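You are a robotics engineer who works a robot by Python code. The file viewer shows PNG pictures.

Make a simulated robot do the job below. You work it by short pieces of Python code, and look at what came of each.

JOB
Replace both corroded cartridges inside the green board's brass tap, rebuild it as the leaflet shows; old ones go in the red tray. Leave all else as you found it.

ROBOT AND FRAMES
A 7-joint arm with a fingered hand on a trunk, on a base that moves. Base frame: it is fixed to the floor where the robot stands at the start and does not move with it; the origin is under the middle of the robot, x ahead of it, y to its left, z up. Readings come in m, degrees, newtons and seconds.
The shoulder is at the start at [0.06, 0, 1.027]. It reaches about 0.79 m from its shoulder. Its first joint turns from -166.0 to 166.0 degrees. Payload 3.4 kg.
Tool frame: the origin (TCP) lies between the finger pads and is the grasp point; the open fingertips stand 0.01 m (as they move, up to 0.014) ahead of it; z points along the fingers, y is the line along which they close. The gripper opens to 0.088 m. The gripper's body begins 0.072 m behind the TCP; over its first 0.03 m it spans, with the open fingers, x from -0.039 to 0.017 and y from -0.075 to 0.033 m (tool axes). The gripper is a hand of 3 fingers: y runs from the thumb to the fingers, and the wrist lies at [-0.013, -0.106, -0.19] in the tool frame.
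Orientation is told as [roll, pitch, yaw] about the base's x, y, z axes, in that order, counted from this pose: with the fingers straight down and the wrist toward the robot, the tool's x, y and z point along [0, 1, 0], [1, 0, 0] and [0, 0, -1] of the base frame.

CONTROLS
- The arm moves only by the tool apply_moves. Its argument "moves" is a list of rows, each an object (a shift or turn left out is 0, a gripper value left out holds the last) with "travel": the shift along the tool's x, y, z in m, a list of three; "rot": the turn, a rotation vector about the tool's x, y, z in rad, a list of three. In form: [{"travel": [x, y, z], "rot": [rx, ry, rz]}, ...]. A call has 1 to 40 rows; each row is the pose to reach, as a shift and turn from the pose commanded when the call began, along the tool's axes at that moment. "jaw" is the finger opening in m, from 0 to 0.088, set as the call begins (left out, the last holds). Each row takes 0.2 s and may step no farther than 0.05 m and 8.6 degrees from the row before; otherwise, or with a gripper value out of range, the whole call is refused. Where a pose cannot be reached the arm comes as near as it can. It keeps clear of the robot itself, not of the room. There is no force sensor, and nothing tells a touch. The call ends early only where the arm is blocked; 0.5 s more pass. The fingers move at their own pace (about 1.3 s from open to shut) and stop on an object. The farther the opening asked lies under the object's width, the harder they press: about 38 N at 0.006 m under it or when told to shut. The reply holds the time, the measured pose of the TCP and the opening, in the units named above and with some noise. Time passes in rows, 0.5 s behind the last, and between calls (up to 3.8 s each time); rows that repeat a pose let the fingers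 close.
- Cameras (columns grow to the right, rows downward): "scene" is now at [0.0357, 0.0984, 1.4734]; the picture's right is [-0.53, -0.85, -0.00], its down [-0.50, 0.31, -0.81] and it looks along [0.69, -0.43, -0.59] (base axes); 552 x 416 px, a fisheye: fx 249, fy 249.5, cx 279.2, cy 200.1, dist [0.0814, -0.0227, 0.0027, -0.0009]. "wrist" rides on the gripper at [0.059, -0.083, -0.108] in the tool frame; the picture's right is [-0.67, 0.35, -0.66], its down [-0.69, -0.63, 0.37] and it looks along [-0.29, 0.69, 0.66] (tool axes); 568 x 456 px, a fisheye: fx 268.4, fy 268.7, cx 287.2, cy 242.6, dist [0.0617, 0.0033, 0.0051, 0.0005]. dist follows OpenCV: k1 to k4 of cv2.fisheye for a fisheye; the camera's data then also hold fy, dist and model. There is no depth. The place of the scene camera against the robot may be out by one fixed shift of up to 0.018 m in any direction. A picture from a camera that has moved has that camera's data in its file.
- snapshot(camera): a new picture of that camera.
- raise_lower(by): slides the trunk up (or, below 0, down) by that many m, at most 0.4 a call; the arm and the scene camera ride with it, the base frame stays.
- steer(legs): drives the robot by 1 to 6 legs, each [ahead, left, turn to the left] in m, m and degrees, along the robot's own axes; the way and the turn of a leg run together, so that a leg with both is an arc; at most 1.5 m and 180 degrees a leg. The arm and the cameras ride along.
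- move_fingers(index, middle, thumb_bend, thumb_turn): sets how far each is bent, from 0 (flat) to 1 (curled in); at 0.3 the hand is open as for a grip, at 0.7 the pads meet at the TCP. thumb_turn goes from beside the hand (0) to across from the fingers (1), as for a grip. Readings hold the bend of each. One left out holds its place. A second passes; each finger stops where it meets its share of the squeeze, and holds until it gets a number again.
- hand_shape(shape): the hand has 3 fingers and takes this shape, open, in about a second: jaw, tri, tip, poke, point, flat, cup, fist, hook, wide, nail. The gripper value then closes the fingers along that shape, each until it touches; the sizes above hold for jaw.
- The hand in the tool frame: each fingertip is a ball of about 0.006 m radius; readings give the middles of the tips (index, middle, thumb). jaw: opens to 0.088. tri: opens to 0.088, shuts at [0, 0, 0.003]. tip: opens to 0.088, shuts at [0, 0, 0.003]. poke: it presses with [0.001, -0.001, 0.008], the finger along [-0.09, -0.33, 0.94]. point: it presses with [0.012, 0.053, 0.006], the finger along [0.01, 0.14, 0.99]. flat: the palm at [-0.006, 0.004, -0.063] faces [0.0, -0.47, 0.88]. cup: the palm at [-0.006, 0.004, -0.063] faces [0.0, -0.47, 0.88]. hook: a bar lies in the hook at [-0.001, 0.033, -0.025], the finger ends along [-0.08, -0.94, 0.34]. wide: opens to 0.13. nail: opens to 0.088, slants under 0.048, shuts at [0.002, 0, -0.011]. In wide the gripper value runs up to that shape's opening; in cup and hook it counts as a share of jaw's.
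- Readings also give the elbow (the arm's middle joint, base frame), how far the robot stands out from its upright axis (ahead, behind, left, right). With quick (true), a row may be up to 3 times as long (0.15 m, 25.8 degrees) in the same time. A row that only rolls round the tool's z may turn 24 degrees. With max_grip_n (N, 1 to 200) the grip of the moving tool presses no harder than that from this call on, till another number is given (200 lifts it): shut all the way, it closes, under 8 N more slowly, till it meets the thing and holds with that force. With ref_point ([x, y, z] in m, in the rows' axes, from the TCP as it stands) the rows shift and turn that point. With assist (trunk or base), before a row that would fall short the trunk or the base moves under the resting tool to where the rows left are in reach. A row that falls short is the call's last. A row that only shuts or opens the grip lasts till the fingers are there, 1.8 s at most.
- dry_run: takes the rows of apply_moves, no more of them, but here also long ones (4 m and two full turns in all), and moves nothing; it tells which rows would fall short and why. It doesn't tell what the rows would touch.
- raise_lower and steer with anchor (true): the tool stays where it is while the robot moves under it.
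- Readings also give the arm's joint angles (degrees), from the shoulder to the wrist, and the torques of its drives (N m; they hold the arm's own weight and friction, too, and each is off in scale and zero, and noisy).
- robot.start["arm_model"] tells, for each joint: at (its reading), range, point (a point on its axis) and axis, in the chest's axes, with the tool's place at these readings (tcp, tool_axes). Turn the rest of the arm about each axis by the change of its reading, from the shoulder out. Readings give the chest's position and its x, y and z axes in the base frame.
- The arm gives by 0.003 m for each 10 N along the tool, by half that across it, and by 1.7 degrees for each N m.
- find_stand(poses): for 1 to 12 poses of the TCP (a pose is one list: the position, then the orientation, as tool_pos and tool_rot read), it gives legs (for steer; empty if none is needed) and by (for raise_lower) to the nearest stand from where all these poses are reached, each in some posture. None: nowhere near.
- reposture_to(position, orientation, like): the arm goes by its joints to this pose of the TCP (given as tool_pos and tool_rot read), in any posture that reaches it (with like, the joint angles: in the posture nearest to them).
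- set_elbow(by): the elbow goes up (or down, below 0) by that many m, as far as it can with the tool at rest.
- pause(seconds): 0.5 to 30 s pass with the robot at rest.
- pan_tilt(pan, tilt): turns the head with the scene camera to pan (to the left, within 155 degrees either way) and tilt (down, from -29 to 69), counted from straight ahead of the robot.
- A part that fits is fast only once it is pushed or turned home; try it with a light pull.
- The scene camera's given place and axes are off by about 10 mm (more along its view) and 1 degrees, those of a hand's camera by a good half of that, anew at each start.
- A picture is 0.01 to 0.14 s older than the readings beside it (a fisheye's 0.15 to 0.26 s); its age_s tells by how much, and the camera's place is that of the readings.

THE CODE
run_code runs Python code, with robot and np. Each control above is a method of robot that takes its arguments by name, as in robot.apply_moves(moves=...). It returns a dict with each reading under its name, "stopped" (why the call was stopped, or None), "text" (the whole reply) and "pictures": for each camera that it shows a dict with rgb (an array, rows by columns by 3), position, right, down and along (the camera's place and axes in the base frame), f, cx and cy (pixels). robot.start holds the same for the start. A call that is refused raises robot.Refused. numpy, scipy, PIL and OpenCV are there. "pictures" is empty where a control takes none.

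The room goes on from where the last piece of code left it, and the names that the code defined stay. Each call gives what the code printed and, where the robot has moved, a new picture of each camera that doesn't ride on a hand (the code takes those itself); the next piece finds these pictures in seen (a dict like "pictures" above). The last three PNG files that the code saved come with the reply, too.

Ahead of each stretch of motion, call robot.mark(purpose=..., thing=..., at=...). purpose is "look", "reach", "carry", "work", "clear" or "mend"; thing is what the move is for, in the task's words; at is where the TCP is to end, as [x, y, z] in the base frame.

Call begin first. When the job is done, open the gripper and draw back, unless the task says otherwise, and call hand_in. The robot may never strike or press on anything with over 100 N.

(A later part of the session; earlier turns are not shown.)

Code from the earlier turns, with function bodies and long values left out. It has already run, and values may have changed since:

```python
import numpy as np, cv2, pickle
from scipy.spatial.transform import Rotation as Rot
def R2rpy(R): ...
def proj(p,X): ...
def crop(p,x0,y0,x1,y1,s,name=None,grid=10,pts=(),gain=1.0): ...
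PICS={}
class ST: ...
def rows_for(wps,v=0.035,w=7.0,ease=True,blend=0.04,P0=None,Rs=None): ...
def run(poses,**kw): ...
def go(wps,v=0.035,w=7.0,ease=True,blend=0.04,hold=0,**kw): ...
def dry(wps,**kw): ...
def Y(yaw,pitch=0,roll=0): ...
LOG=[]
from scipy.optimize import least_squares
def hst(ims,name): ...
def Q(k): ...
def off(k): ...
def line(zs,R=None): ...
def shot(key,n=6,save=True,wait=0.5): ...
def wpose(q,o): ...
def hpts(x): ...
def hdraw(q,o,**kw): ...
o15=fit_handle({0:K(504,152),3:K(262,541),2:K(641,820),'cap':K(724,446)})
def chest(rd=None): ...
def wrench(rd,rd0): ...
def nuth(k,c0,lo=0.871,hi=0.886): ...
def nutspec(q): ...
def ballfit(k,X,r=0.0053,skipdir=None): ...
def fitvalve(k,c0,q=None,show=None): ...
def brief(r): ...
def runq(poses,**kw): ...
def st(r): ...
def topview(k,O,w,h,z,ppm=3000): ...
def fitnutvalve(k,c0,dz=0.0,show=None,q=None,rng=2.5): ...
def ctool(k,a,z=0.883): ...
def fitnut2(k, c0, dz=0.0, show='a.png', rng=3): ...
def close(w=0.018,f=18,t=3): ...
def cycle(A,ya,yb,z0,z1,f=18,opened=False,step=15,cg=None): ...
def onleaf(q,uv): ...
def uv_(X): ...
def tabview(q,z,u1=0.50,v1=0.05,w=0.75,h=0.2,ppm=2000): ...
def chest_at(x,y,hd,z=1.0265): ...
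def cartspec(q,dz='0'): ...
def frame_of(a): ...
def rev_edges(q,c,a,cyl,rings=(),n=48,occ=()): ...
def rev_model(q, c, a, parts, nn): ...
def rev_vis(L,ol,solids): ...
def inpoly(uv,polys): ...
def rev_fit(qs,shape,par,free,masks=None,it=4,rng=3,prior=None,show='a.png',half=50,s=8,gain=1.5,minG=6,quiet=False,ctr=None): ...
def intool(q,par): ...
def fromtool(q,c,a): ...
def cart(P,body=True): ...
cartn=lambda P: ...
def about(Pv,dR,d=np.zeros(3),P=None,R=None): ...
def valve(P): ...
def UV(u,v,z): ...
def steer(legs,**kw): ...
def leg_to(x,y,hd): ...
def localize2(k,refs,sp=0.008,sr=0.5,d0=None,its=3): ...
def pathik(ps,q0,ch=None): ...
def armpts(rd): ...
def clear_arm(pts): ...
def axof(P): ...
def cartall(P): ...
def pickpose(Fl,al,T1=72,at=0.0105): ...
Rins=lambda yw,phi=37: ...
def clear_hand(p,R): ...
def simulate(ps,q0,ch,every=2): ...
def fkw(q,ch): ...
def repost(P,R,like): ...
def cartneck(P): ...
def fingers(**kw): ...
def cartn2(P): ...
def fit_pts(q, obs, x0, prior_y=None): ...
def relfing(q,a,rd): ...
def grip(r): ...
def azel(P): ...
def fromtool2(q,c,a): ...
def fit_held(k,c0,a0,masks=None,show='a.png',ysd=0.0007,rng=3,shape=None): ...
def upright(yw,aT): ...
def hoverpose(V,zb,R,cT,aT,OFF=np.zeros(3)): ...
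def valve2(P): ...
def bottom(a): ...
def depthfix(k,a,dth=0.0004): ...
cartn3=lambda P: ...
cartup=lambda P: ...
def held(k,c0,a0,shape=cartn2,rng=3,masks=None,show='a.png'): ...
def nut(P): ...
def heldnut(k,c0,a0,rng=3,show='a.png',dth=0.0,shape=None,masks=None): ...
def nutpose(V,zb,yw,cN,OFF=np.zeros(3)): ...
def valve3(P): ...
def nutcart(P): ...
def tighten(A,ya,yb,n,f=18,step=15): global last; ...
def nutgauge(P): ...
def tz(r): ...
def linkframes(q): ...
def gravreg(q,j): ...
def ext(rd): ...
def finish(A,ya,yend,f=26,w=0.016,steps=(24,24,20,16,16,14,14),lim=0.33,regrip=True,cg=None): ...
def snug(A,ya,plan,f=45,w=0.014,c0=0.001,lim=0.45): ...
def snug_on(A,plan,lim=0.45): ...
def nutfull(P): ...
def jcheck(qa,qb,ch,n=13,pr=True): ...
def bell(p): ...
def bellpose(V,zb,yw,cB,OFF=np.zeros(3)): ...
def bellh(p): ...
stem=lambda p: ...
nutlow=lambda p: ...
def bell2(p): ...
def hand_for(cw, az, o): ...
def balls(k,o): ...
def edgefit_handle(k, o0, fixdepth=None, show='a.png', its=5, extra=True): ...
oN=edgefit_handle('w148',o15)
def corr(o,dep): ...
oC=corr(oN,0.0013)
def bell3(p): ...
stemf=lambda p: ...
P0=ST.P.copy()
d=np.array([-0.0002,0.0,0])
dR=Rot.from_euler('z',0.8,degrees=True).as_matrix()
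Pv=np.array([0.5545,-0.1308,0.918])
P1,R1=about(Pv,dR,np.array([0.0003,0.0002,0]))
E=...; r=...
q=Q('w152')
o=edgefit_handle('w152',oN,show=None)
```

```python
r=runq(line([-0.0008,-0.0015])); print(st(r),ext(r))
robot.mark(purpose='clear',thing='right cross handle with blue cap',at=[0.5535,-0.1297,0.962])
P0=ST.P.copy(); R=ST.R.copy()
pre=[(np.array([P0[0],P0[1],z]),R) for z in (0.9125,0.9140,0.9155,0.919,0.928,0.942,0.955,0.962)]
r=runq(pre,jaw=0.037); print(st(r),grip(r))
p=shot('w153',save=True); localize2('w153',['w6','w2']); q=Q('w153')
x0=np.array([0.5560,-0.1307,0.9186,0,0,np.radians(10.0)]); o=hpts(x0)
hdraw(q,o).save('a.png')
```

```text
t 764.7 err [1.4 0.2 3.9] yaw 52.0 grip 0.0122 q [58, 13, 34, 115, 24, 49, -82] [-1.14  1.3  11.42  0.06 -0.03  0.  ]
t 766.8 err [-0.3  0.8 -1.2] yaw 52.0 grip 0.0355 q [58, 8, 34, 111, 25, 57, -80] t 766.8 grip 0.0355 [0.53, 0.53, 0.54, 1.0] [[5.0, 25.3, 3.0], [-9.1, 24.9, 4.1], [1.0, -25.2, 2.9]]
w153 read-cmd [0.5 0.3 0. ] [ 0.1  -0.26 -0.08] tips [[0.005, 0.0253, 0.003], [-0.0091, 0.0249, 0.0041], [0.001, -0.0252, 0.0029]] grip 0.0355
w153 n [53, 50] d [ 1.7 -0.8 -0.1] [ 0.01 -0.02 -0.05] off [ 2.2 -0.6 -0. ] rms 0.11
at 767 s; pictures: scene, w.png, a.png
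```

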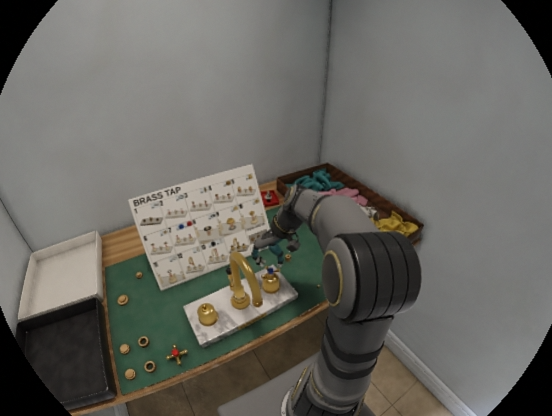

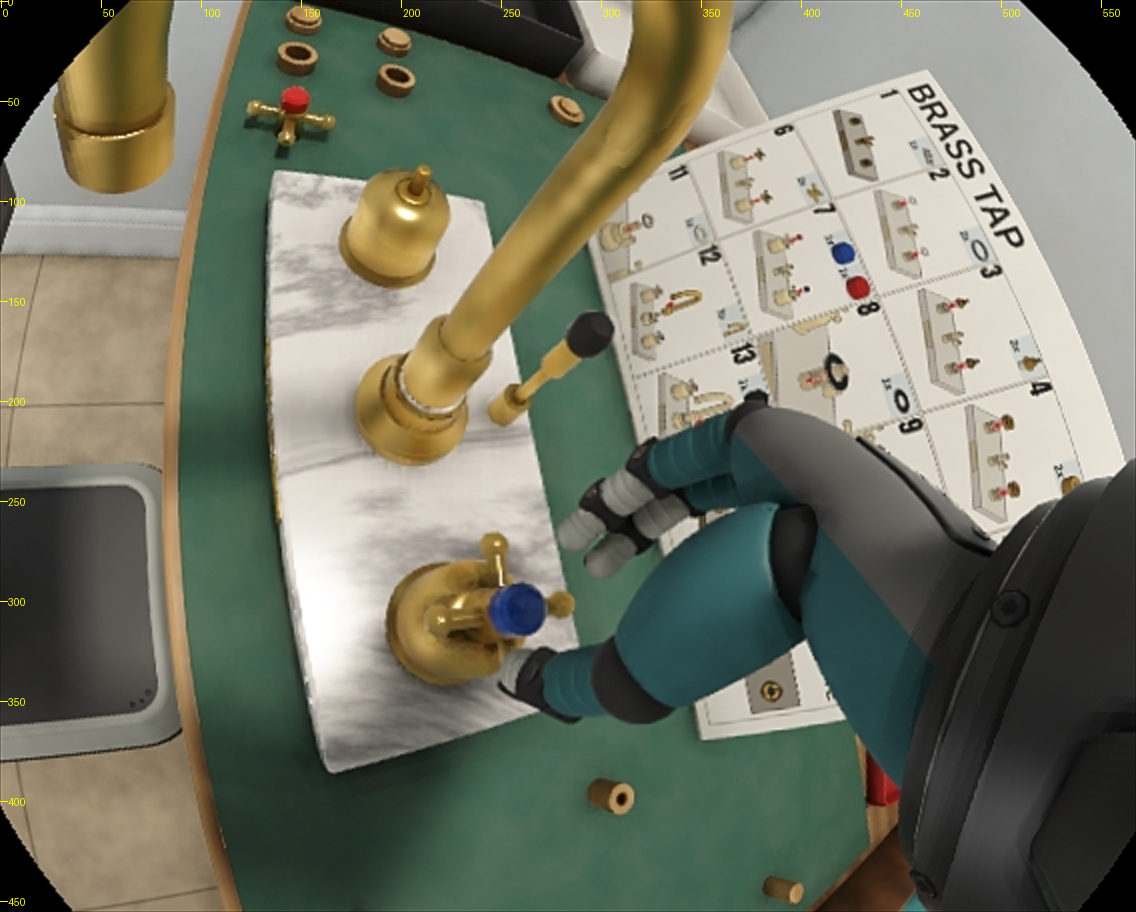

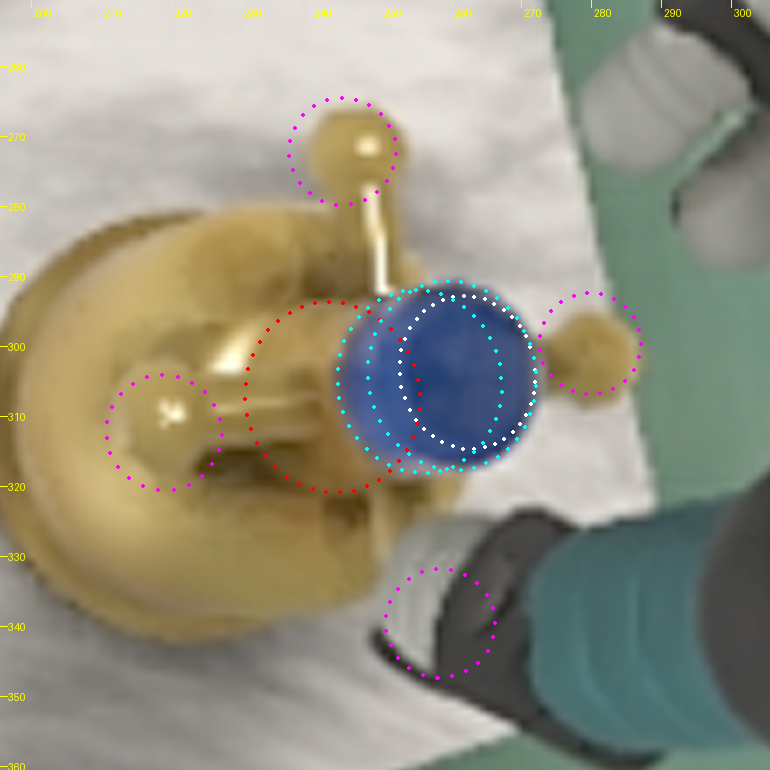

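```python
def fit_standing(k,x0,idx,free=(0,1,5),show=None,r=0.005):
    q=Q(k); x=np.array(x0,float)
    for it in range(3):
        o=hpts(x); obs={}
        for i in idx:
            sd=o[i]-o['c']; sd/=np.linalg.norm(sd); obs[i]=ballfit(k,o[i],r=r,skipdir=sd)
        def f(v):
            y=x.copy(); y[list(free)]=v; o=hpts(y); return np.concatenate([proj(q,o[i])-obs[i] for i in idx])
        s=least_squares(f,x[list(free)],x_scale=[1e-3 if j<3 else 0.03 for j in free]); x[list(free)]=s.x
    print(k,np.round(x[:3],4),np.round(np.degrees(x[3:]),1),np.round(s.fun,1))
    if show: hdraw(q,hpts(x),pts=[(*u,(0,255,0)) for u in obs.values()]).save(show)
    return x
x=fit_standing('w153',[0.5560,-0.1307,0.9186,0,0,np.radians(6)],(0,1),show='a.png',free=(0,1,5))
x=fit_standing('w153',[0.5560,-0.1307,0.9186,0,0,np.radians(6)],(0,1,2),free=(0,1,5))
x=fit_standing('w153',[0.5560,-0.1307,0.9186,0,0,np.radians(6)],(0,1),free=(2,5))
x=fit_standing('w4',[0.5560,-0.1307,0.9186,0,0,np.radians(8)],(0,1,2),show='b.png')
x=fit_standing('w3',[0.5560,-0.1307,0.9186,0,0,np.radians(8)],(0,1,2))
x=fit_standing('w38',[0.5268,0.0697,0.9186,0,0,np.radians(8)],(0,1,3),show='c.png')
print(np.degrees(np.arctan2(0.5560-0.5268,0.0697+0.1307)),np.degrees(np.arctan2(0.5560-0.5179,0.0693+0.1307)))
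```

```text
w153 [ 0.556  -0.1311  0.9186] [0.  0.  6.3] [ 0.2  0.1 -0.2 -0.1]
w153 [ 0.556  -0.1309  0.9186] [0.  0.  6.1] [ 0.3  0.1  0.  -0.2 -0.3  0.2]
w153 [ 0.556  -0.1307  0.918 ] [0.  0.  5.6] [-0.1  0.1 -0.1 -0.5]
w4 [ 0.5569 -0.1312  0.9186] [0.  0.  8.9] [ 0.8  0.2 -0.1 -0.6 -0.4  0.3]
w3 [ 0.5566 -0.1315  0.9186] [0.  0.  8.2] [ 0.   0.   0.1 -0.1 -0.1  0.1]
w38 [0.5266 0.0697 0.9186] [0.  0.  8.5] [ 0.1  0.1 -0.1  0.   0.  -0.1]
8.290146014761982 10.78561428561938
at 767 s; pictures: a.png, b.png, c.png
```

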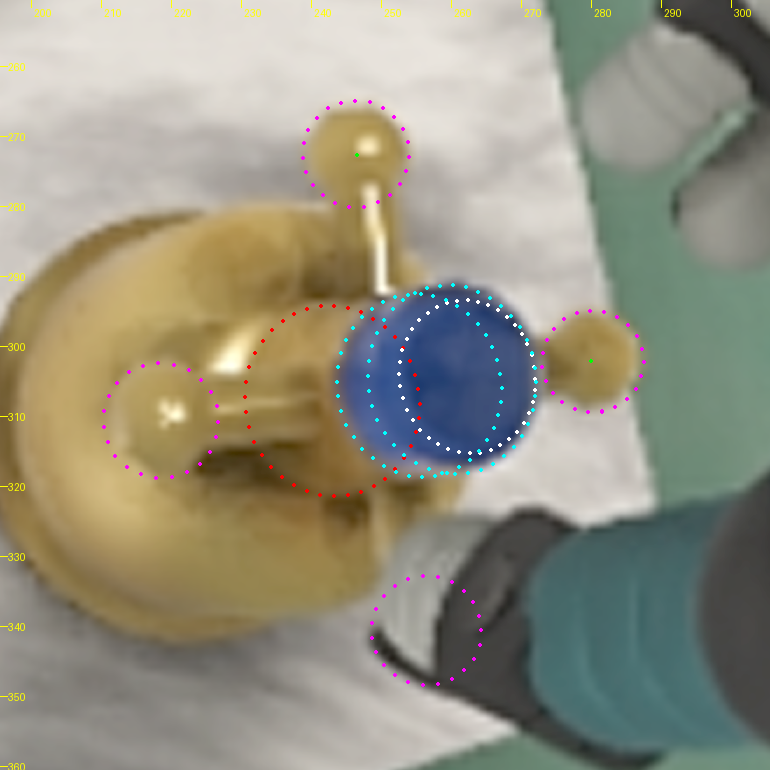

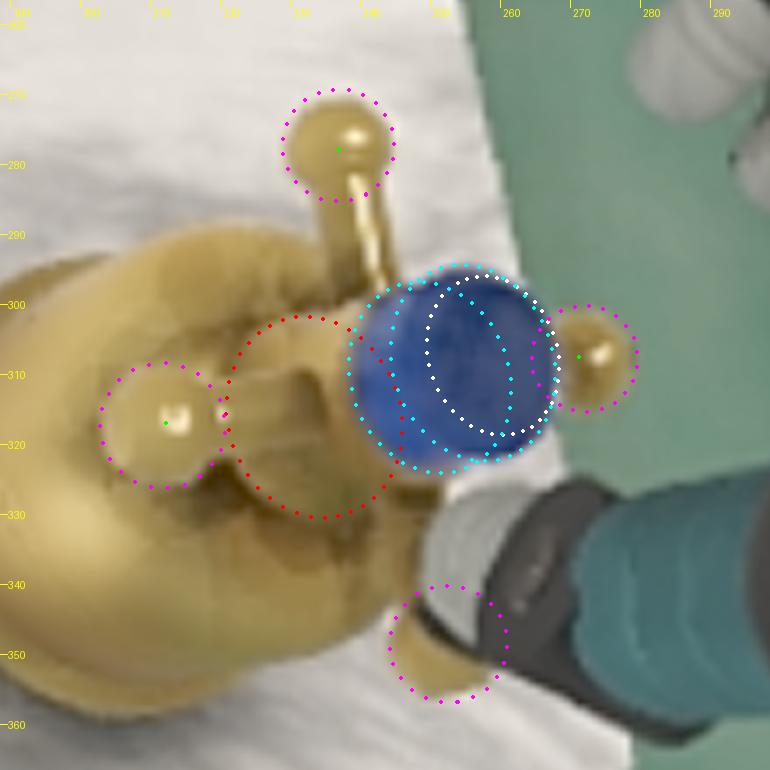

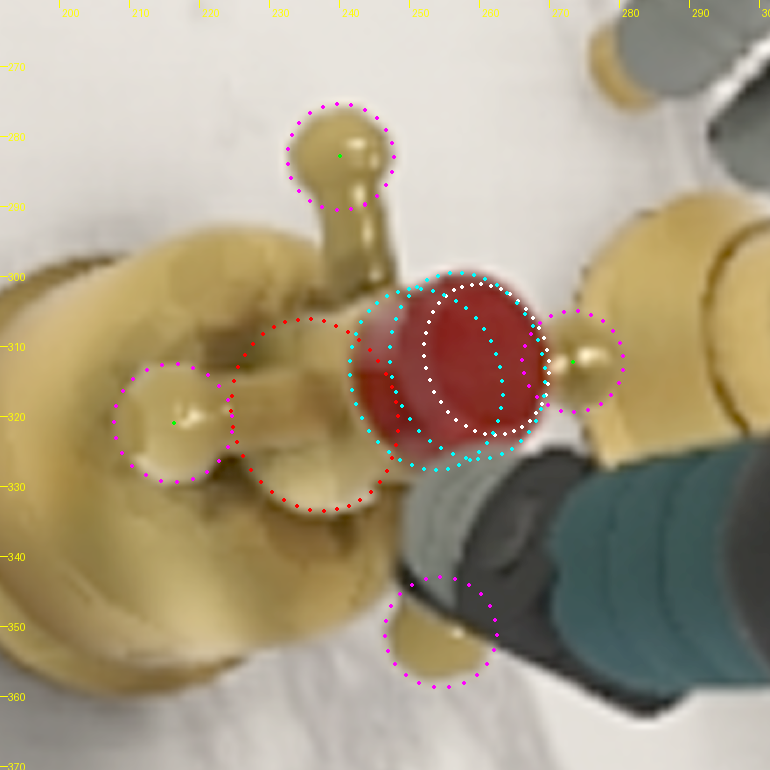

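```python
robot.mark(purpose='work',thing='right cross handle with blue cap',at=[0.5535,-0.1297,0.924])
Pbase=ST.P.copy(); Rbase=ST.R.copy(); Pv=np.array([0.5560-0.0018,-0.1307+0.0002,0.92])
def turned(deg,z):
    P,R=about(Pv,Rot.from_euler('z',deg,degrees=True).as_matrix(),P=Pbase,R=Rbase); P=P.copy(); P[2]=z; return P,R
ps=[turned(-2,0.955),turned(-4.5,0.943),turned(-4.5,0.932),turned(-4.5,0.9255),turned(-3,0.9235),turned(-1,0.9235),turned(0.8,0.9235),turned(1.8,0.9235)]
r=runq(ps); print(st(r),grip(r),ext(r))
p=shot('w154',save=False); localize2('w154',['w6','w2'])
x=fit_standing('w154',[0.5560,-0.1307,0.9186,0,0,np.radians(8.5)],(1,2),show='a.png',free=(0,1,5))
```

```text
t 769.1 err [-0.1  1.2 -0.2] yaw 53.8 grip 0.0358 q [61, 13, 38, 114, 22, 51, -82] t 769.1 grip 0.0358 [0.53, 0.53, 0.54, 1.0] [[5.0, 25.3, 3.0], [-9.1, 24.9, 4.1], [1.0, -25.2, 2.9]] [ 0.31 -0.14  0.11  0.02 -0.02 -0.06]
w154 read-cmd [ 0.4  1.1 -0.1] [ 0.05 -0.16  0.04] tips [[0.005, 0.0253, 0.003], [-0.0091, 0.0249, 0.0041], [0.001, -0.0252, 0.0029]] grip 0.0354
w154 n [50, 47] d [ 1.3 -0.4  0.3] [ 0.04 -0.04 -0.07] off [1.7 0.7 0.2] rms 0.1
w154 [ 0.5556 -0.1308  0.9186] [0.  0.  4.6] [ 0.1 -0.1 -0.1  0.1]
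at 770 s; pictures: scene, a.png
```

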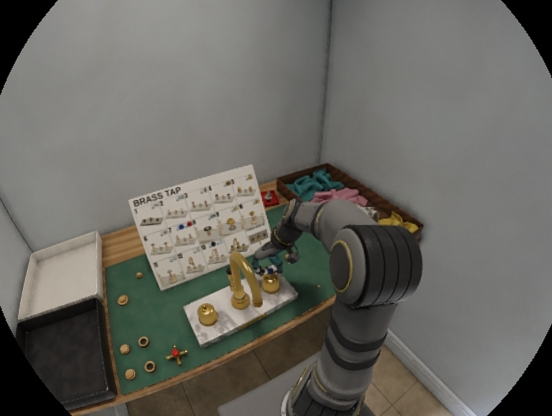

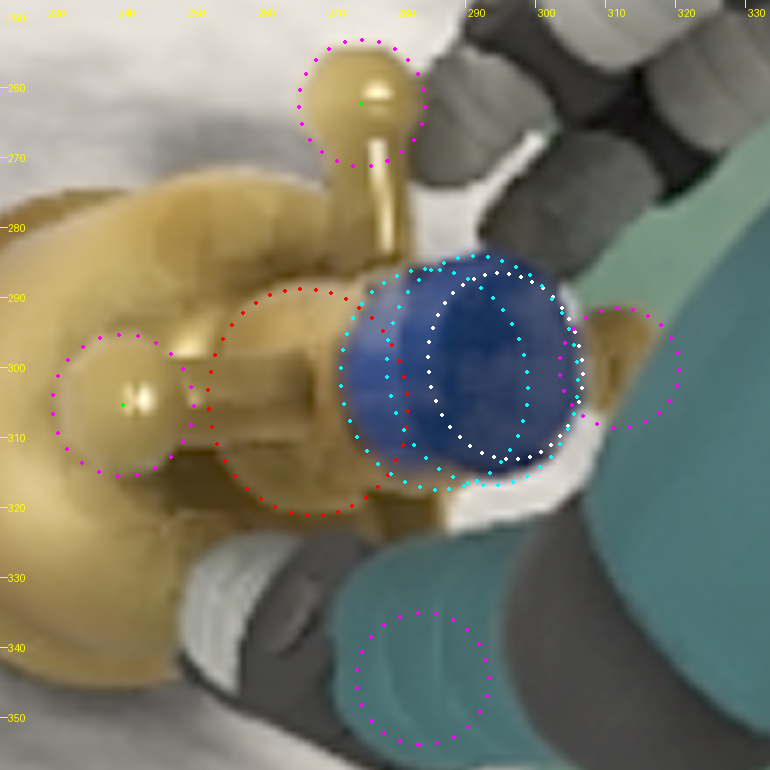

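```python
r=runq([turned(3.8,0.9235),turned(6,0.9235),turned(7.8,0.9235)]); print(st(r),grip(r),ext(r))
p=shot('w155',save=False); localize2('w155',['w6','w2'])
x=fit_standing('w155',[0.5560,-0.1307,0.9186,0,0,np.radians(8.5)],(1,2),show='a.png',free=(0,1,5))
```

```text
t 770.6 err [ 0.4  1.2 -0.7] yaw 59.7 grip 0.0357 q [61, 15, 38, 112, 21, 53, -86] t 770.6 grip 0.0357 [0.53, 0.53, 0.54, 1.0] [[5.0, 25.3, 3.0], [-9.1, 24.9, 4.1], [1.0, -25.2, 2.9]] [ 0.35 -0.16  0.21  0.03 -0.02 -0.05]
w155 read-cmd [ 1.2 -0.2 -0.3] [ 0.09 -0.26  0.02] tips [[0.005, 0.0253, 0.003], [-0.0091, 0.0249, 0.0041], [0.001, -0.0252, 0.0029]] grip 0.0357
w155 n [46, 46] d [ 0.9  0.7 -0.1] [-0.02 -0.01 -0.04] off [ 2.1  0.5 -0.3] rms 0.12
w155 [ 0.5556 -0.1304  0.9186] [0.  0.  9.1] [ 0.3 -0.2 -0.2  0.2]
at 771 s; pictures: scene, a.png
```

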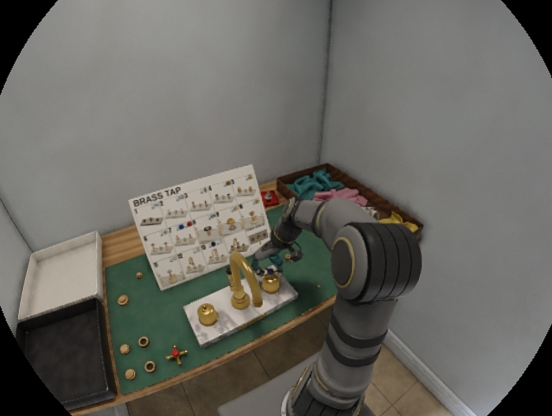

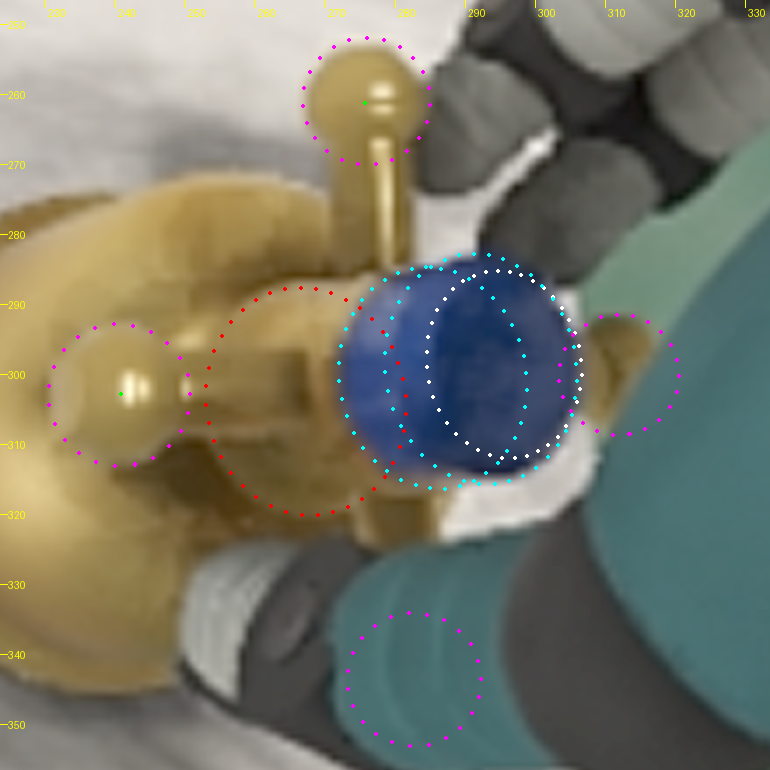

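```python
r=runq([turned(8.8,0.9235),turned(8.8,0.9235)])
robot.mark(purpose='clear',thing='right cross handle with blue cap',at=[0.5535,-0.1297,0.965])
r=runq([turned(4,0.9245),turned(0,0.928),turned(-0.5,0.940),turned(-0.5,0.955),turned(-0.5,0.965)]); print(st(r))
p=shot('w156',save=False); localize2('w156',['w6','w2'])
x=fit_standing('w156',[0.5560,-0.1307,0.9186,0,0,np.radians(10)],(0,1,2),show='a.png',free=(0,1,5))
x=fit_standing('w156',[0.5560,-0.1307,0.9186,0,0,np.radians(10)],(0,1,2),free=(2,5))
xr=fit_standing('w140',[0.442,0.177,0.8435,0,0,np.radians(6)],(0,3,2),show='b.png')
xr=fit_standing('w133',[0.442,0.177,0.8435,0,0,np.radians(6)],(0,1,3,2))
xr=fit_standing('w156',xr,(0,2),show='c.png')
```

```text
t 773.1 err [-0.   0.2  0.6] yaw 51.5 grip 0.0357 q [61, 7, 37, 111, 24, 57, -79]
w156 read-cmd [-0.2  0.2  1. ] [ 0.06 -0.27  0.01] tips [[0.005, 0.0253, 0.003], [-0.0091, 0.0249, 0.0041], [0.001, -0.0252, 0.0029]] grip 0.0357
w156 n [53, 49] d [ 1.6 -0.3 -1.1] [-0.03  0.03  0.02] off [ 1.5 -0.1 -0. ] rms 0.15
w156 [ 0.5561 -0.1309  0.9186] [0. 0. 8.] [ 0.2 -0.   0.1 -0.1 -0.2  0.1]
w156 [ 0.556  -0.1307  0.9187] [0. 0. 8.] [ 0.1 -0.2 -0.  -0.4 -0.3 -0.1]
w140 [0.4418 0.1769 0.8435] [0. 0. 5.] [ 0.1 -0.1  0.1 -0.1 -0.2  0.2]
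w133 [0.442  0.1769 0.8435] [0. 0. 5.] [-0.  -0.  -0.2 -0.1  0.2  0.1 -0.   0.1]
w156 [0.4418 0.1758 0.8435] [0.  0.  5.7] [-0.1 -0.   0.1  0. ]
at 774 s; pictures: scene, a.png, b.png, c.png
```

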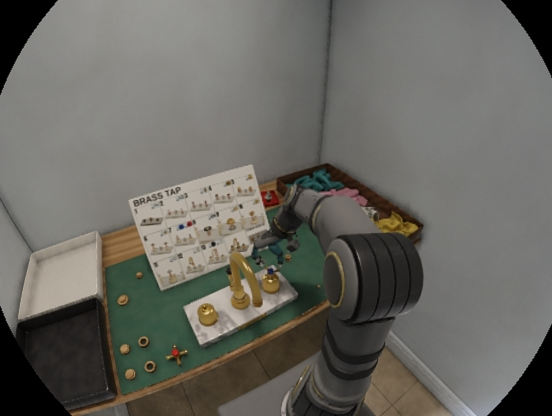

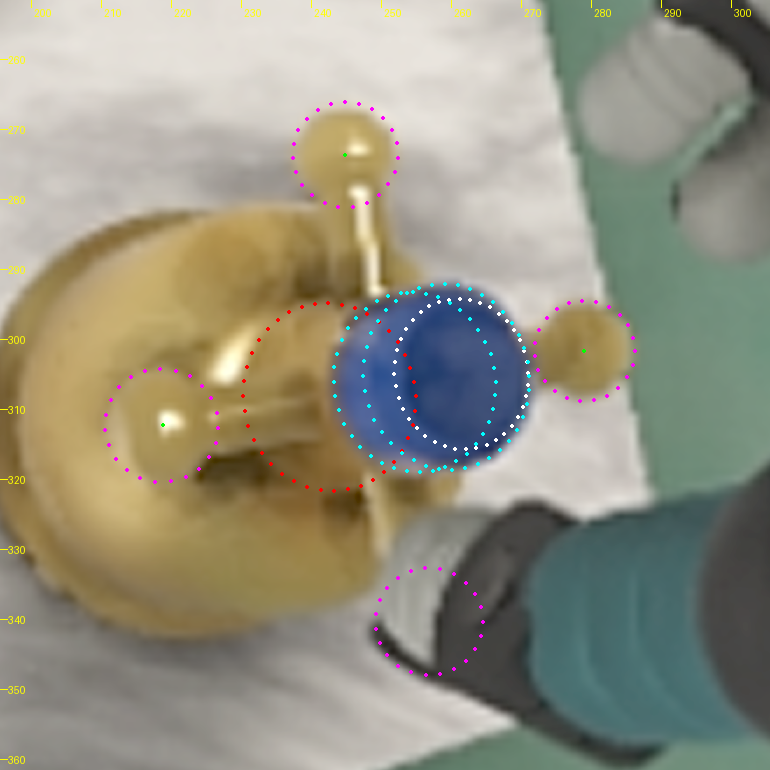

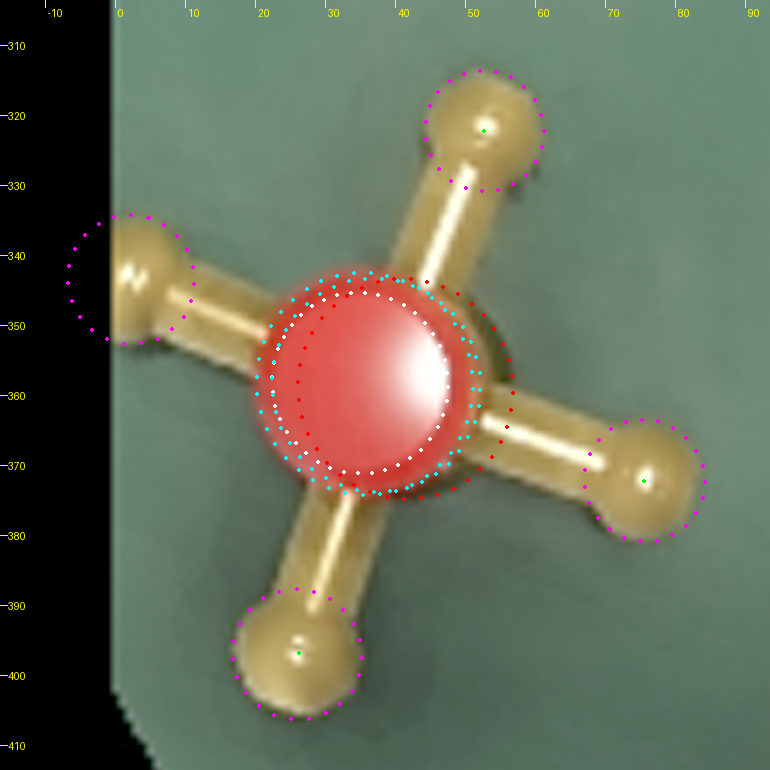

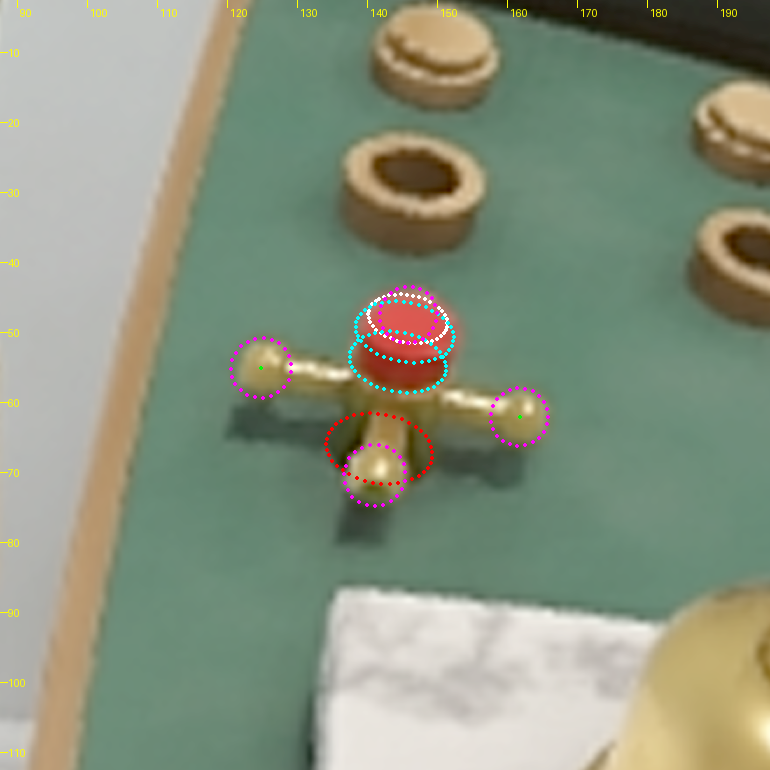

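```python
GL,RL=hand_for([0.4419,0.1769,0.8435],5.0,o15); print(GL,R2rpy(RL))
OFFl=np.array([0.0014,0.0010,0.0003])
Rm=lambda f: Rot.from_rotvec(f*Rot.from_matrix(RL@Y(-41).T).as_rotvec()).as_matrix()
wps=[(np.array([0.585,-0.130,1.015]),Y(50)),(np.array([0.62,-0.085,1.06]),Y(42)),(np.array([0.622,0.04,1.06]),Y(20)),(np.array([0.555,0.125,1.0]),Rm(0.3)@Y(-12)),(np.array([0.46,0.172,0.925]),Rm(0.9)@Y(-36)),(GL-OFFl+np.array([0,0,0.036]),RL)]
ps=rows_for(wps,v=0.032,w=7.0); print(len(ps))
sim=simulate(ps+[(GL,RL)],ST.r['joint angles'],chest(ST.r),every=1)
print(dry(wps))
```

```text
[0.44260533 0.17884653 0.84316284] [  2.76564884   9.5372715  -41.52277253]
20
0 [ 0.56  -0.13   0.976] [ 62   7  37 110  27  58 -80] e 0.0 arm-spout 0.149 hand spout/table [0.063 0.17 ] wrist [ 0.53 -0.2   1.18]
1 [ 0.574 -0.13   0.997] [ 64   6  37 108  32  59 -83] e 0.0 arm-spout 0.163 hand spout/table [0.074 0.195] wrist [ 0.53 -0.21  1.19]
2 [ 0.59  -0.122  1.021] [ 64   6  38 105  36  60 -83] e 0.0 arm-spout 0.171 hand spout/table [0.082 0.222] wrist [ 0.53 -0.21  1.21]
3 [ 0.605 -0.104  1.041] [ 61   6  39 102  33  58 -74] e 0.0 arm-spout 0.169 hand spout/table [0.082 0.242] wrist [ 0.54 -0.19  1.23]
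4 [ 0.618 -0.081  1.057] [ 58   5  40  99  31  56 -65] e 0.0 arm-spout 0.167 hand spout/table [0.083 0.257] wrist [ 0.55 -0.16  1.25]
5 [ 0.621 -0.052  1.06 ] [ 55   2  42 101  29  51 -54] e 0.0 arm-spout 0.151 hand spout/table [0.068 0.261] wrist [ 0.54 -0.12  1.25]
6 [ 0.621 -0.02   1.06 ] [ 53   0  45 103  24  46 -42] e 0.0 arm-spout 0.138 hand spout/table [0.062 0.261] wrist [ 0.54 -0.08  1.25]
7 [0.622 0.012 1.06 ] [ 50  -1  49 104  17  42 -27] e 0.0 arm-spout 0.134 hand spout/table [0.075 0.261] wrist [ 0.53 -0.04  1.25]
8 [0.618 0.04  1.057] [ 48  -1  52 105   7  39  -9] e 0.0 arm-spout 0.135 hand spout/table [0.075 0.257] wrist [ 0.52 -0.01  1.25]
9 [0.606 0.06  1.046] [ 47  -3  57 108  -1  38   8] e 0.0 arm-spout 0.132 hand spout/table [0.068 0.246] wrist [0.51 0.02 1.24]
10 [0.592 0.079 1.033] [ 49  -5  63 110  -9  37  25] e 0.0 arm-spout 0.134 hand spout/table [0.075 0.232] wrist [0.49 0.05 1.22]
11 [0.577 0.097 1.02 ] [ 53  -5  73 112 -18  39  43] e 0.0 arm-spout 0.143 hand spout/table [0.096 0.219] wrist [0.47 0.08 1.21]
12 [0.563 0.115 1.007] [ 47   1  76 112 -35  45  66] e 0.01 arm-spout 0.158 hand spout/table [0.112 0.205] wrist [0.46 0.11 1.2 ]
13 [0.544 0.13  0.991] [ 38   6  73 113 -44  52  83] e 0.0 arm-spout 0.173 hand spout/table [0.118 0.189] wrist [0.45 0.14 1.19]
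14 [0.521 0.142 0.973] [ 31   9  72 115 -47  57  95] e 0.0 arm-spout 0.187 hand spout/table [0.12 0.17] wrist [0.43 0.15 1.17]
15 [0.498 0.153 0.955] [ 23  12  70 116 -49  61 107] e 0.0 arm-spout 0.203 hand spout/table [0.127 0.15 ] wrist [0.41 0.17 1.15]
16 [0.474 0.165 0.936] [ 16  16  67 117 -51  66 118] e 0.0 arm-spout 0.215 hand spout/table [0.135 0.131] wrist [0.39 0.19 1.14]
17 [0.456 0.173 0.913] [ 10  21  64 117 -52  68 128] e 0.0 arm-spout 0.211 hand spout/table [0.148 0.107] wrist [0.38 0.2  1.12]
18 [0.446 0.176 0.891] [  5  25  62 118 -54  68 135] e 0.0 arm-spout 0.203 hand spout/table [0.157 0.084] wrist [0.37 0.21 1.09]
19 [0.441 0.178 0.879] [  3  26  60 119 -56  68 138] e 0.0 arm-spout 0.199 hand spout/table [0.157 0.072] wrist [0.37 0.21 1.08]
20 [0.443 0.179 0.843] [ -1  32  55 119 -62  66 144] e 0.0 arm-spout 0.181 hand spout/table [0.16  0.036] wrist [0.37 0.21 1.05]
20 [0.443 0.179 0.843] [ -1  32  55 119 -62  66 144] e 0.0 arm-spout 0.181 hand spout/table [0.16  0.036] wrist [0.37 0.21 1.05]
every row is in reach
fingertips at the last pose, as now bent (base frame): [[0.463, 0.166, 0.872], [0.453, 0.156, 0.871], [0.423, 0.195, 0.88]]
{'stopped': None, 'text': 'every row is in reach\nfingertips at the last pose, as now bent (base frame): [[0.463, 0.166, 0.872], [0.453, 0.156, 0.871], [0.423, 0.195, 0.88]]', 'every row is in reach': '', 'fingertips at the last pose, as now bent (base frame)': [[0.463, 0.166, 0.872], [0.453, 0.156, 0.871], [0.423, 0.195, 0.88]], 'pictures': {}}
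at 774 s; pictures: scene
```

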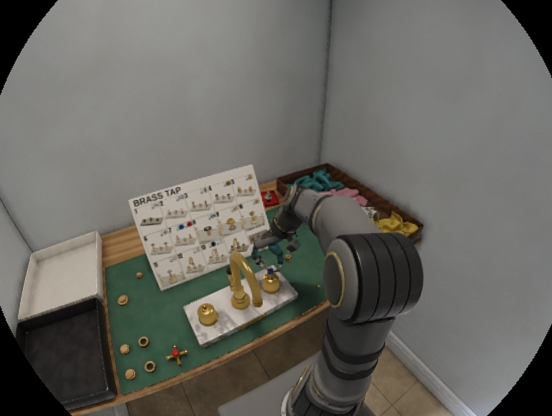

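```python
PV,RV=hand_for([0.5179,0.0693,0.9186],12.5,oC); print(PV,R2rpy(RV))
ps2=rows_for([(GL+[0,0,0.075],RL),(PV+[-0.02,0.025,0.04],RV),(PV+[0,0,0.018],RV),(PV,RV)],v=0.03,P0=GL,Rs=RL)
s2=simulate(ps2,sim[-1][0],chest(ST.r),every=2)
print('--- alt')
wpsB=[(np.array([0.585,-0.130,1.015]),Y(50)),(np.array([0.62,-0.085,1.06]),Y(42)),(np.array([0.622,0.04,1.06]),Y(20)),(np.array([0.575,0.085,1.02]),Y(3)),(np.array([0.52,0.10,0.975]),Y(-18)),(np.array([0.455,0.165,0.925]),Rm(0.8)@Y(-36)),(GL-OFFl+np.array([0,0,0.036]),RL)]
psB=rows_for(wpsB,v=0.032,w=7.0); print(len(psB))
simB=simulate(psB+[(GL,RL)],ST.r['joint angles'],chest(ST.r),every=2)
s2=simulate(ps2,simB[-1][0],chest(ST.r),every=2)
```

```text
[0.51876633 0.07097976 0.91794416] [  2.73539457  11.31518643 -36.7737865 ]
0 [0.443 0.179 0.855] [  0  31  57 119 -60  67 142] e 0.0 arm-spout 0.186 hand spout/table [0.159 0.048] wrist [0.37 0.21 1.06]
2 [0.443 0.178 0.905] [  6  23  63 117 -51  70 134] e 0.0 arm-spout 0.212 hand spout/table [0.156 0.098] wrist [0.37 0.21 1.11]
4 [0.466 0.144 0.935] [ 21  12  68 119 -43  64 118] e 0.0 arm-spout 0.203 hand spout/table [0.113 0.127] wrist [0.4  0.17 1.14]
6 [0.496 0.101 0.952] [ 30   0  64 121 -31  56  97] e 0.0 arm-spout 0.152 hand spout/table [0.065 0.144] wrist [0.43 0.12 1.16]
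8 [0.518 0.072 0.929] [ 32   4  60 123 -37  51  97] e 0.0 arm-spout 0.118 hand spout/table [0.034 0.121] wrist [0.45 0.09 1.13]
9 [0.519 0.071 0.918] [ 31   7  60 124 -40  50 100] e 0.0 arm-spout 0.118 hand spout/table [0.031 0.11 ] wrist [0.45 0.09 1.12]
--- alt
20
0 [ 0.56  -0.13   0.976] [ 62   7  37 110  27  58 -80] e 0.0 arm-spout 0.149 hand spout/table [0.063 0.17 ] wrist [ 0.53 -0.2   1.18]
2 [ 0.59  -0.122  1.021] [ 64   6  38 105  36  60 -83] e 0.0 arm-spout 0.171 hand spout/table [0.082 0.222] wrist [ 0.53 -0.21  1.21]
4 [ 0.618 -0.081  1.057] [ 58   5  40  99  31  56 -65] e 0.0 arm-spout 0.167 hand spout/table [0.083 0.257] wrist [ 0.55 -0.16  1.25]
6 [ 0.621 -0.02   1.06 ] [ 53   0  45 103  24  46 -42] e 0.0 arm-spout 0.138 hand spout/table [0.062 0.261] wrist [ 0.54 -0.08  1.25]
8 [0.617 0.04  1.056] [ 48  -2  53 105   7  39 -10] e 0.0 arm-spout 0.134 hand spout/table [0.073 0.256] wrist [ 0.52 -0.01  1.25]
10 [0.581 0.078 1.025] [ 53 -11  66 114  -2  35  20] e 0.0 arm-spout 0.128 hand spout/table [0.072 0.226] wrist [0.48 0.06 1.22]
12 [0.544 0.093 0.995] [ 57 -24  74 120   2  36  38] e 0.0 arm-spout 0.139 hand spout/table [0.091 0.196] wrist [0.44 0.1  1.18]
14 [0.507 0.113 0.965] [ 57 -35  81 122   8  42  54] e 0.0 arm-spout 0.168 hand spout/table [0.095 0.164] wrist [0.41 0.14 1.16]
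16 [0.467 0.153 0.935] [ 59 -41  89 120  15  51  68] e 0.0 arm-spout 0.213 hand spout/table [0.128 0.13 ] wrist [0.38 0.18 1.13]
18 [0.445 0.175 0.891] [ 62 -46  98 119  22  52  76] e 0.0 arm-spout 0.239 hand spout/table [0.155 0.084] wrist [0.37 0.21 1.09]
20 [0.443 0.179 0.843] [ 68 -50 106 119  28  47  78] e 0.0 arm-spout 0.244 hand spout/table [0.16  0.036] wrist [0.37 0.21 1.05]
20 [0.443 0.179 0.843] [ 68 -50 106 119  28  47  78] e 0.0 arm-spout 0.244 hand spout/table [0.16  0.036] wrist [0.37 0.21 1.05]
0 [0.443 0.179 0.855] [ 67 -49 104 119  26  48  78] e 0.0 arm-spout 0.243 hand spout/table [0.159 0.048] wrist [0.37 0.21 1.06]
2 [0.443 0.178 0.905] [ 62 -46  96 117  22  55  77] e 0.0 arm-spout 0.242 hand spout/table [0.156 0.098] wrist [0.37 0.21 1.11]
4 [0.466 0.144 0.935] [ 61 -40  88 119  18  54  70] e 0.0 arm-spout 0.203 hand spout/table [0.113 0.127] wrist [0.4  0.17 1.14]
6 [0.496 0.101 0.952] [ 64 -34  83 121  14  51  60] e 0.0 arm-spout 0.152 hand spout/table [0.065 0.144] wrist [0.43 0.12 1.16]
8 [0.518 0.072 0.929] [ 73 -32  88 123  14  44  56] e 0.0 arm-spout 0.118 hand spout/table [0.034 0.121] wrist [0.45 0.09 1.13]
9 [0.519 0.071 0.918] [ 75 -32  91 124  15  42  56] e 0.0 arm-spout 0.118 hand spout/table [0.031 0.11 ] wrist [0.45 0.09 1.12]
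at 774 s; pictures: none, as the robot has not moved
```

```python
robot.mark(purpose='reach',thing='left cross handle with red cap',at=GL.tolist())
r=run(psB); print(st(r),grip(r))
p=shot('w157')
try: localize2('w157',['w41','w38'])
except Exception as e: print('loc',e)
xr=fit_standing('w157',[0.4419,0.1769,0.8435,0,0,np.radians(5)],(0,1,3),show='a.png',r=0.0053); print(off('w157'))
```

```text
t 778.2 stop None pos [0.4404, 0.1782, 0.8786] rot [2.6, 9.4, -41.9] err mm [-0.8  0.4 -0.3] deg [-0.2  0.  -0.3] grip 0.0355
   q [68.7, -35.2, 109.3, 118.2, 6.9, 49.0, 91.3] tq [0.34, 5.44, -3.28, -3.31, -0.18, -0.13, -0.04] trunk 1.0265
t 778.2 err [-0.8  0.4 -0.3] yaw -41.9 grip 0.0355 q [69, -35, 109, 118, 7, 49, 91] t 778.2 grip 0.0355 [0.53, 0.53, 0.54, 1.0] [[5.0, 25.3, 3.0], [-9.1, 24.9, 4.1], [1.0, -25.2, 2.9]]
w157 read-cmd [-0.9 -0.2 -0.4] [-0.15 -0.07 -0.22] tips [[0.005, 0.0253, 0.003], [-0.0091, 0.0249, 0.0041], [0.001, -0.0252, 0.0029]] grip 0.0355
w157 n [60, 60] d [1.2 0.2 0.6] [-0.08  0.02 -0.06] off [ 0.4 -0.   0.2] rms 0.07
w157 [0.4416 0.177  0.8435] [0.  0.  5.6] [-0.4 -0.8  0.2  0.2  0.2  0.5]
[ 3.61643330e-04 -4.72883752e-06  1.86041497e-04]
at 779 s; pictures: scene, w.png, a.png
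```

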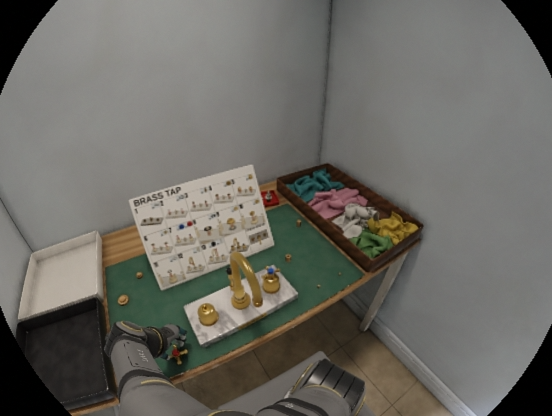

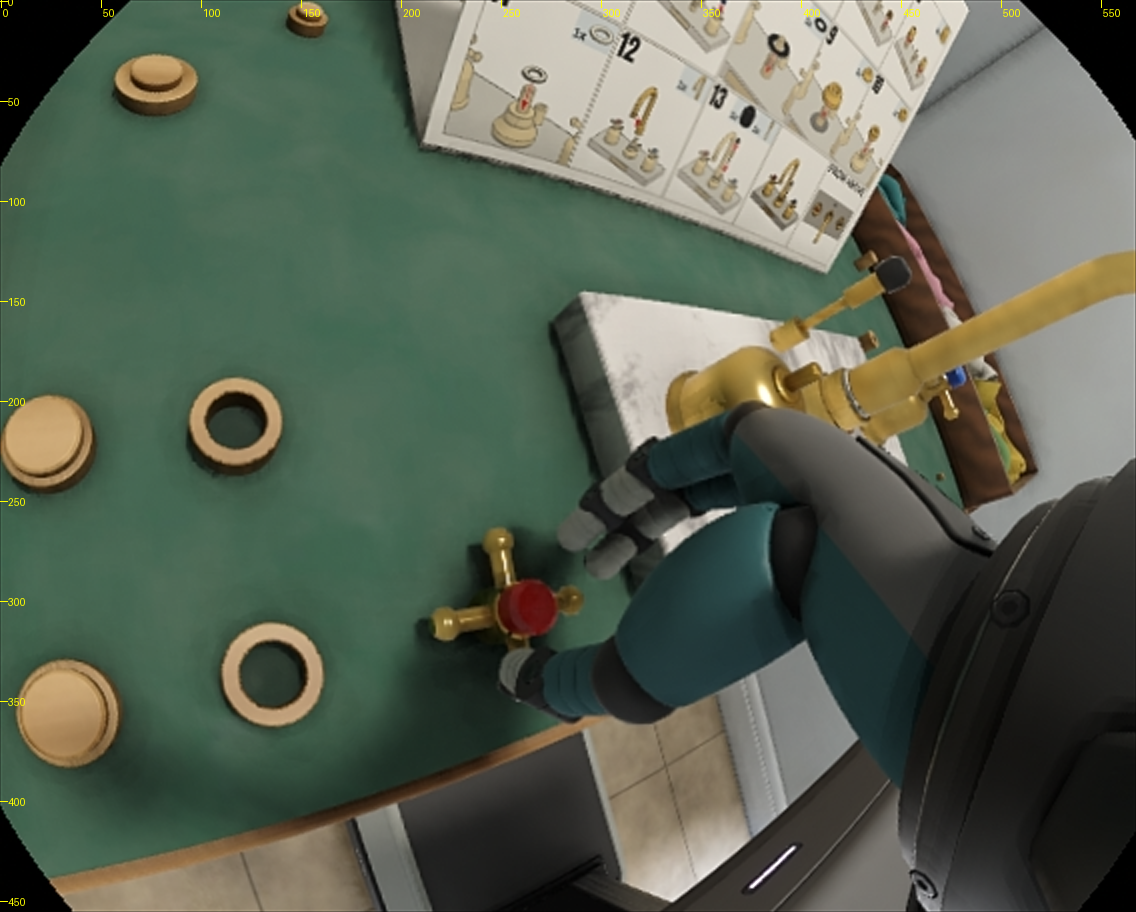

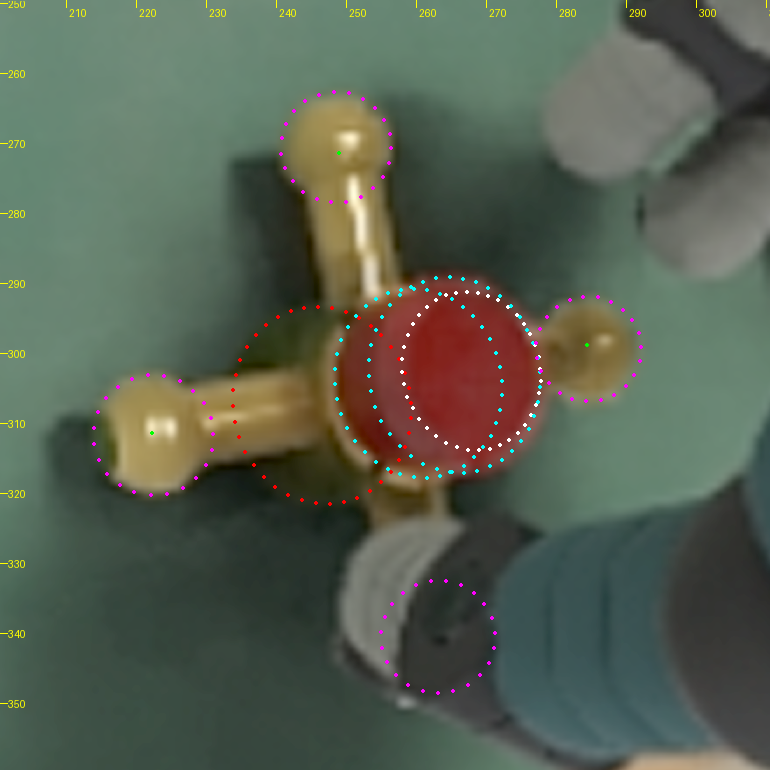

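```python
GL,RL=hand_for([0.4418,0.1770,0.8435],5.5,o15)
Gc=GL-np.array([0.0010,0.0004,0.0005])
r=go([(Gc+np.array([0,0,0.015]),RL),(Gc,RL)],v=0.010); print(st(r),ext(r),r['fingertips'])
r=close(w=0.004,f=12); print(grip(r),ext(r))
robot.mark(purpose='carry',thing='left cross handle with red cap',at=[0.518,0.071,0.917])
r=runq(line([0.002,0.005,0.010,0.016,0.022])); print(grip(r),ext(r))
p=shot('w158',save=False); localize2('w158',['w41','w38'])
oM=edgefit_handle('w158',oN,show='b.png'); wpose(Q('w158'),corr(oM,0.0013))
hst([crop(PICS[k],220,235,340,355,6,grid=10,gain=1.4) for k in ['w158','w148']],'a.png')
```

```text
t 780.4 stop None pos [0.4422, 0.1803, 0.8433] rot [2.6, 9.2, -41.3] err mm [0.7 1.7 0.6] deg [-0.3 -0.1 -0.3] grip 0.0358
   q [73.3, -39.5, 115.1, 119.1, 10.8, 43.7, 90.3] tq [-0.28, 6.01, -2.82, -3.09, -0.02, 0.01, 0.0] trunk 1.0265
t 780.4 err [0.7 1.7 0.6] yaw -41.3 grip 0.0358 q [73, -40, 115, 119, 11, 44, 90] [ 0.81 -0.41  1.97 -0.   -0.    0.03] [[0.005, 0.0253, 0.003], [-0.0091, 0.0249, 0.0041], [0.001, -0.0252, 0.0029]]
t 782.4 grip 0.0148 [0.64, 0.64, 0.64, 1.0] [[5.4, 12.7, 2.6], [-8.8, 11.9, 3.1], [0.4, -13.4, 2.7]] [ 0.92  0.4  -2.63 -0.02  0.03 -0.01]
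t 783.8 grip 0.0138 [0.64, 0.64, 0.64, 1.0] [[5.4, 12.7, 2.6], [-8.8, 11.9, 3.1], [0.4, -13.4, 2.7]] [ 1.02  0.23 -3.02 -0.01  0.   -0.  ]
w158 read-cmd [0.1 1.4 0.4] [-0.25 -0.1  -0.09] tips [[0.0054, 0.0127, 0.0026], [-0.0088, 0.0119, 0.0031], [0.0004, -0.0134, 0.0027]] grip 0.0138
w158 n [58, 57] d [ 1.3 -1.2  0.3] [-0.03  0.03 -0.19] off [1.3 0.3 0.7] rms 0.06
w158 c [-1.76  0.71 -0.45] +- [0.27 0.37 0.46] axis [-0.042  0.185  0.982] +- [0.015 0.014 0.005] bot [-2.35  3.3  13.29] r 5.36 cost 0.24
bot [0.4424 0.1775 0.8527] axis tilt deg [ 1.1 -0.8] arm az 3.9
at 784 s; pictures: scene, b.png, a.png
```

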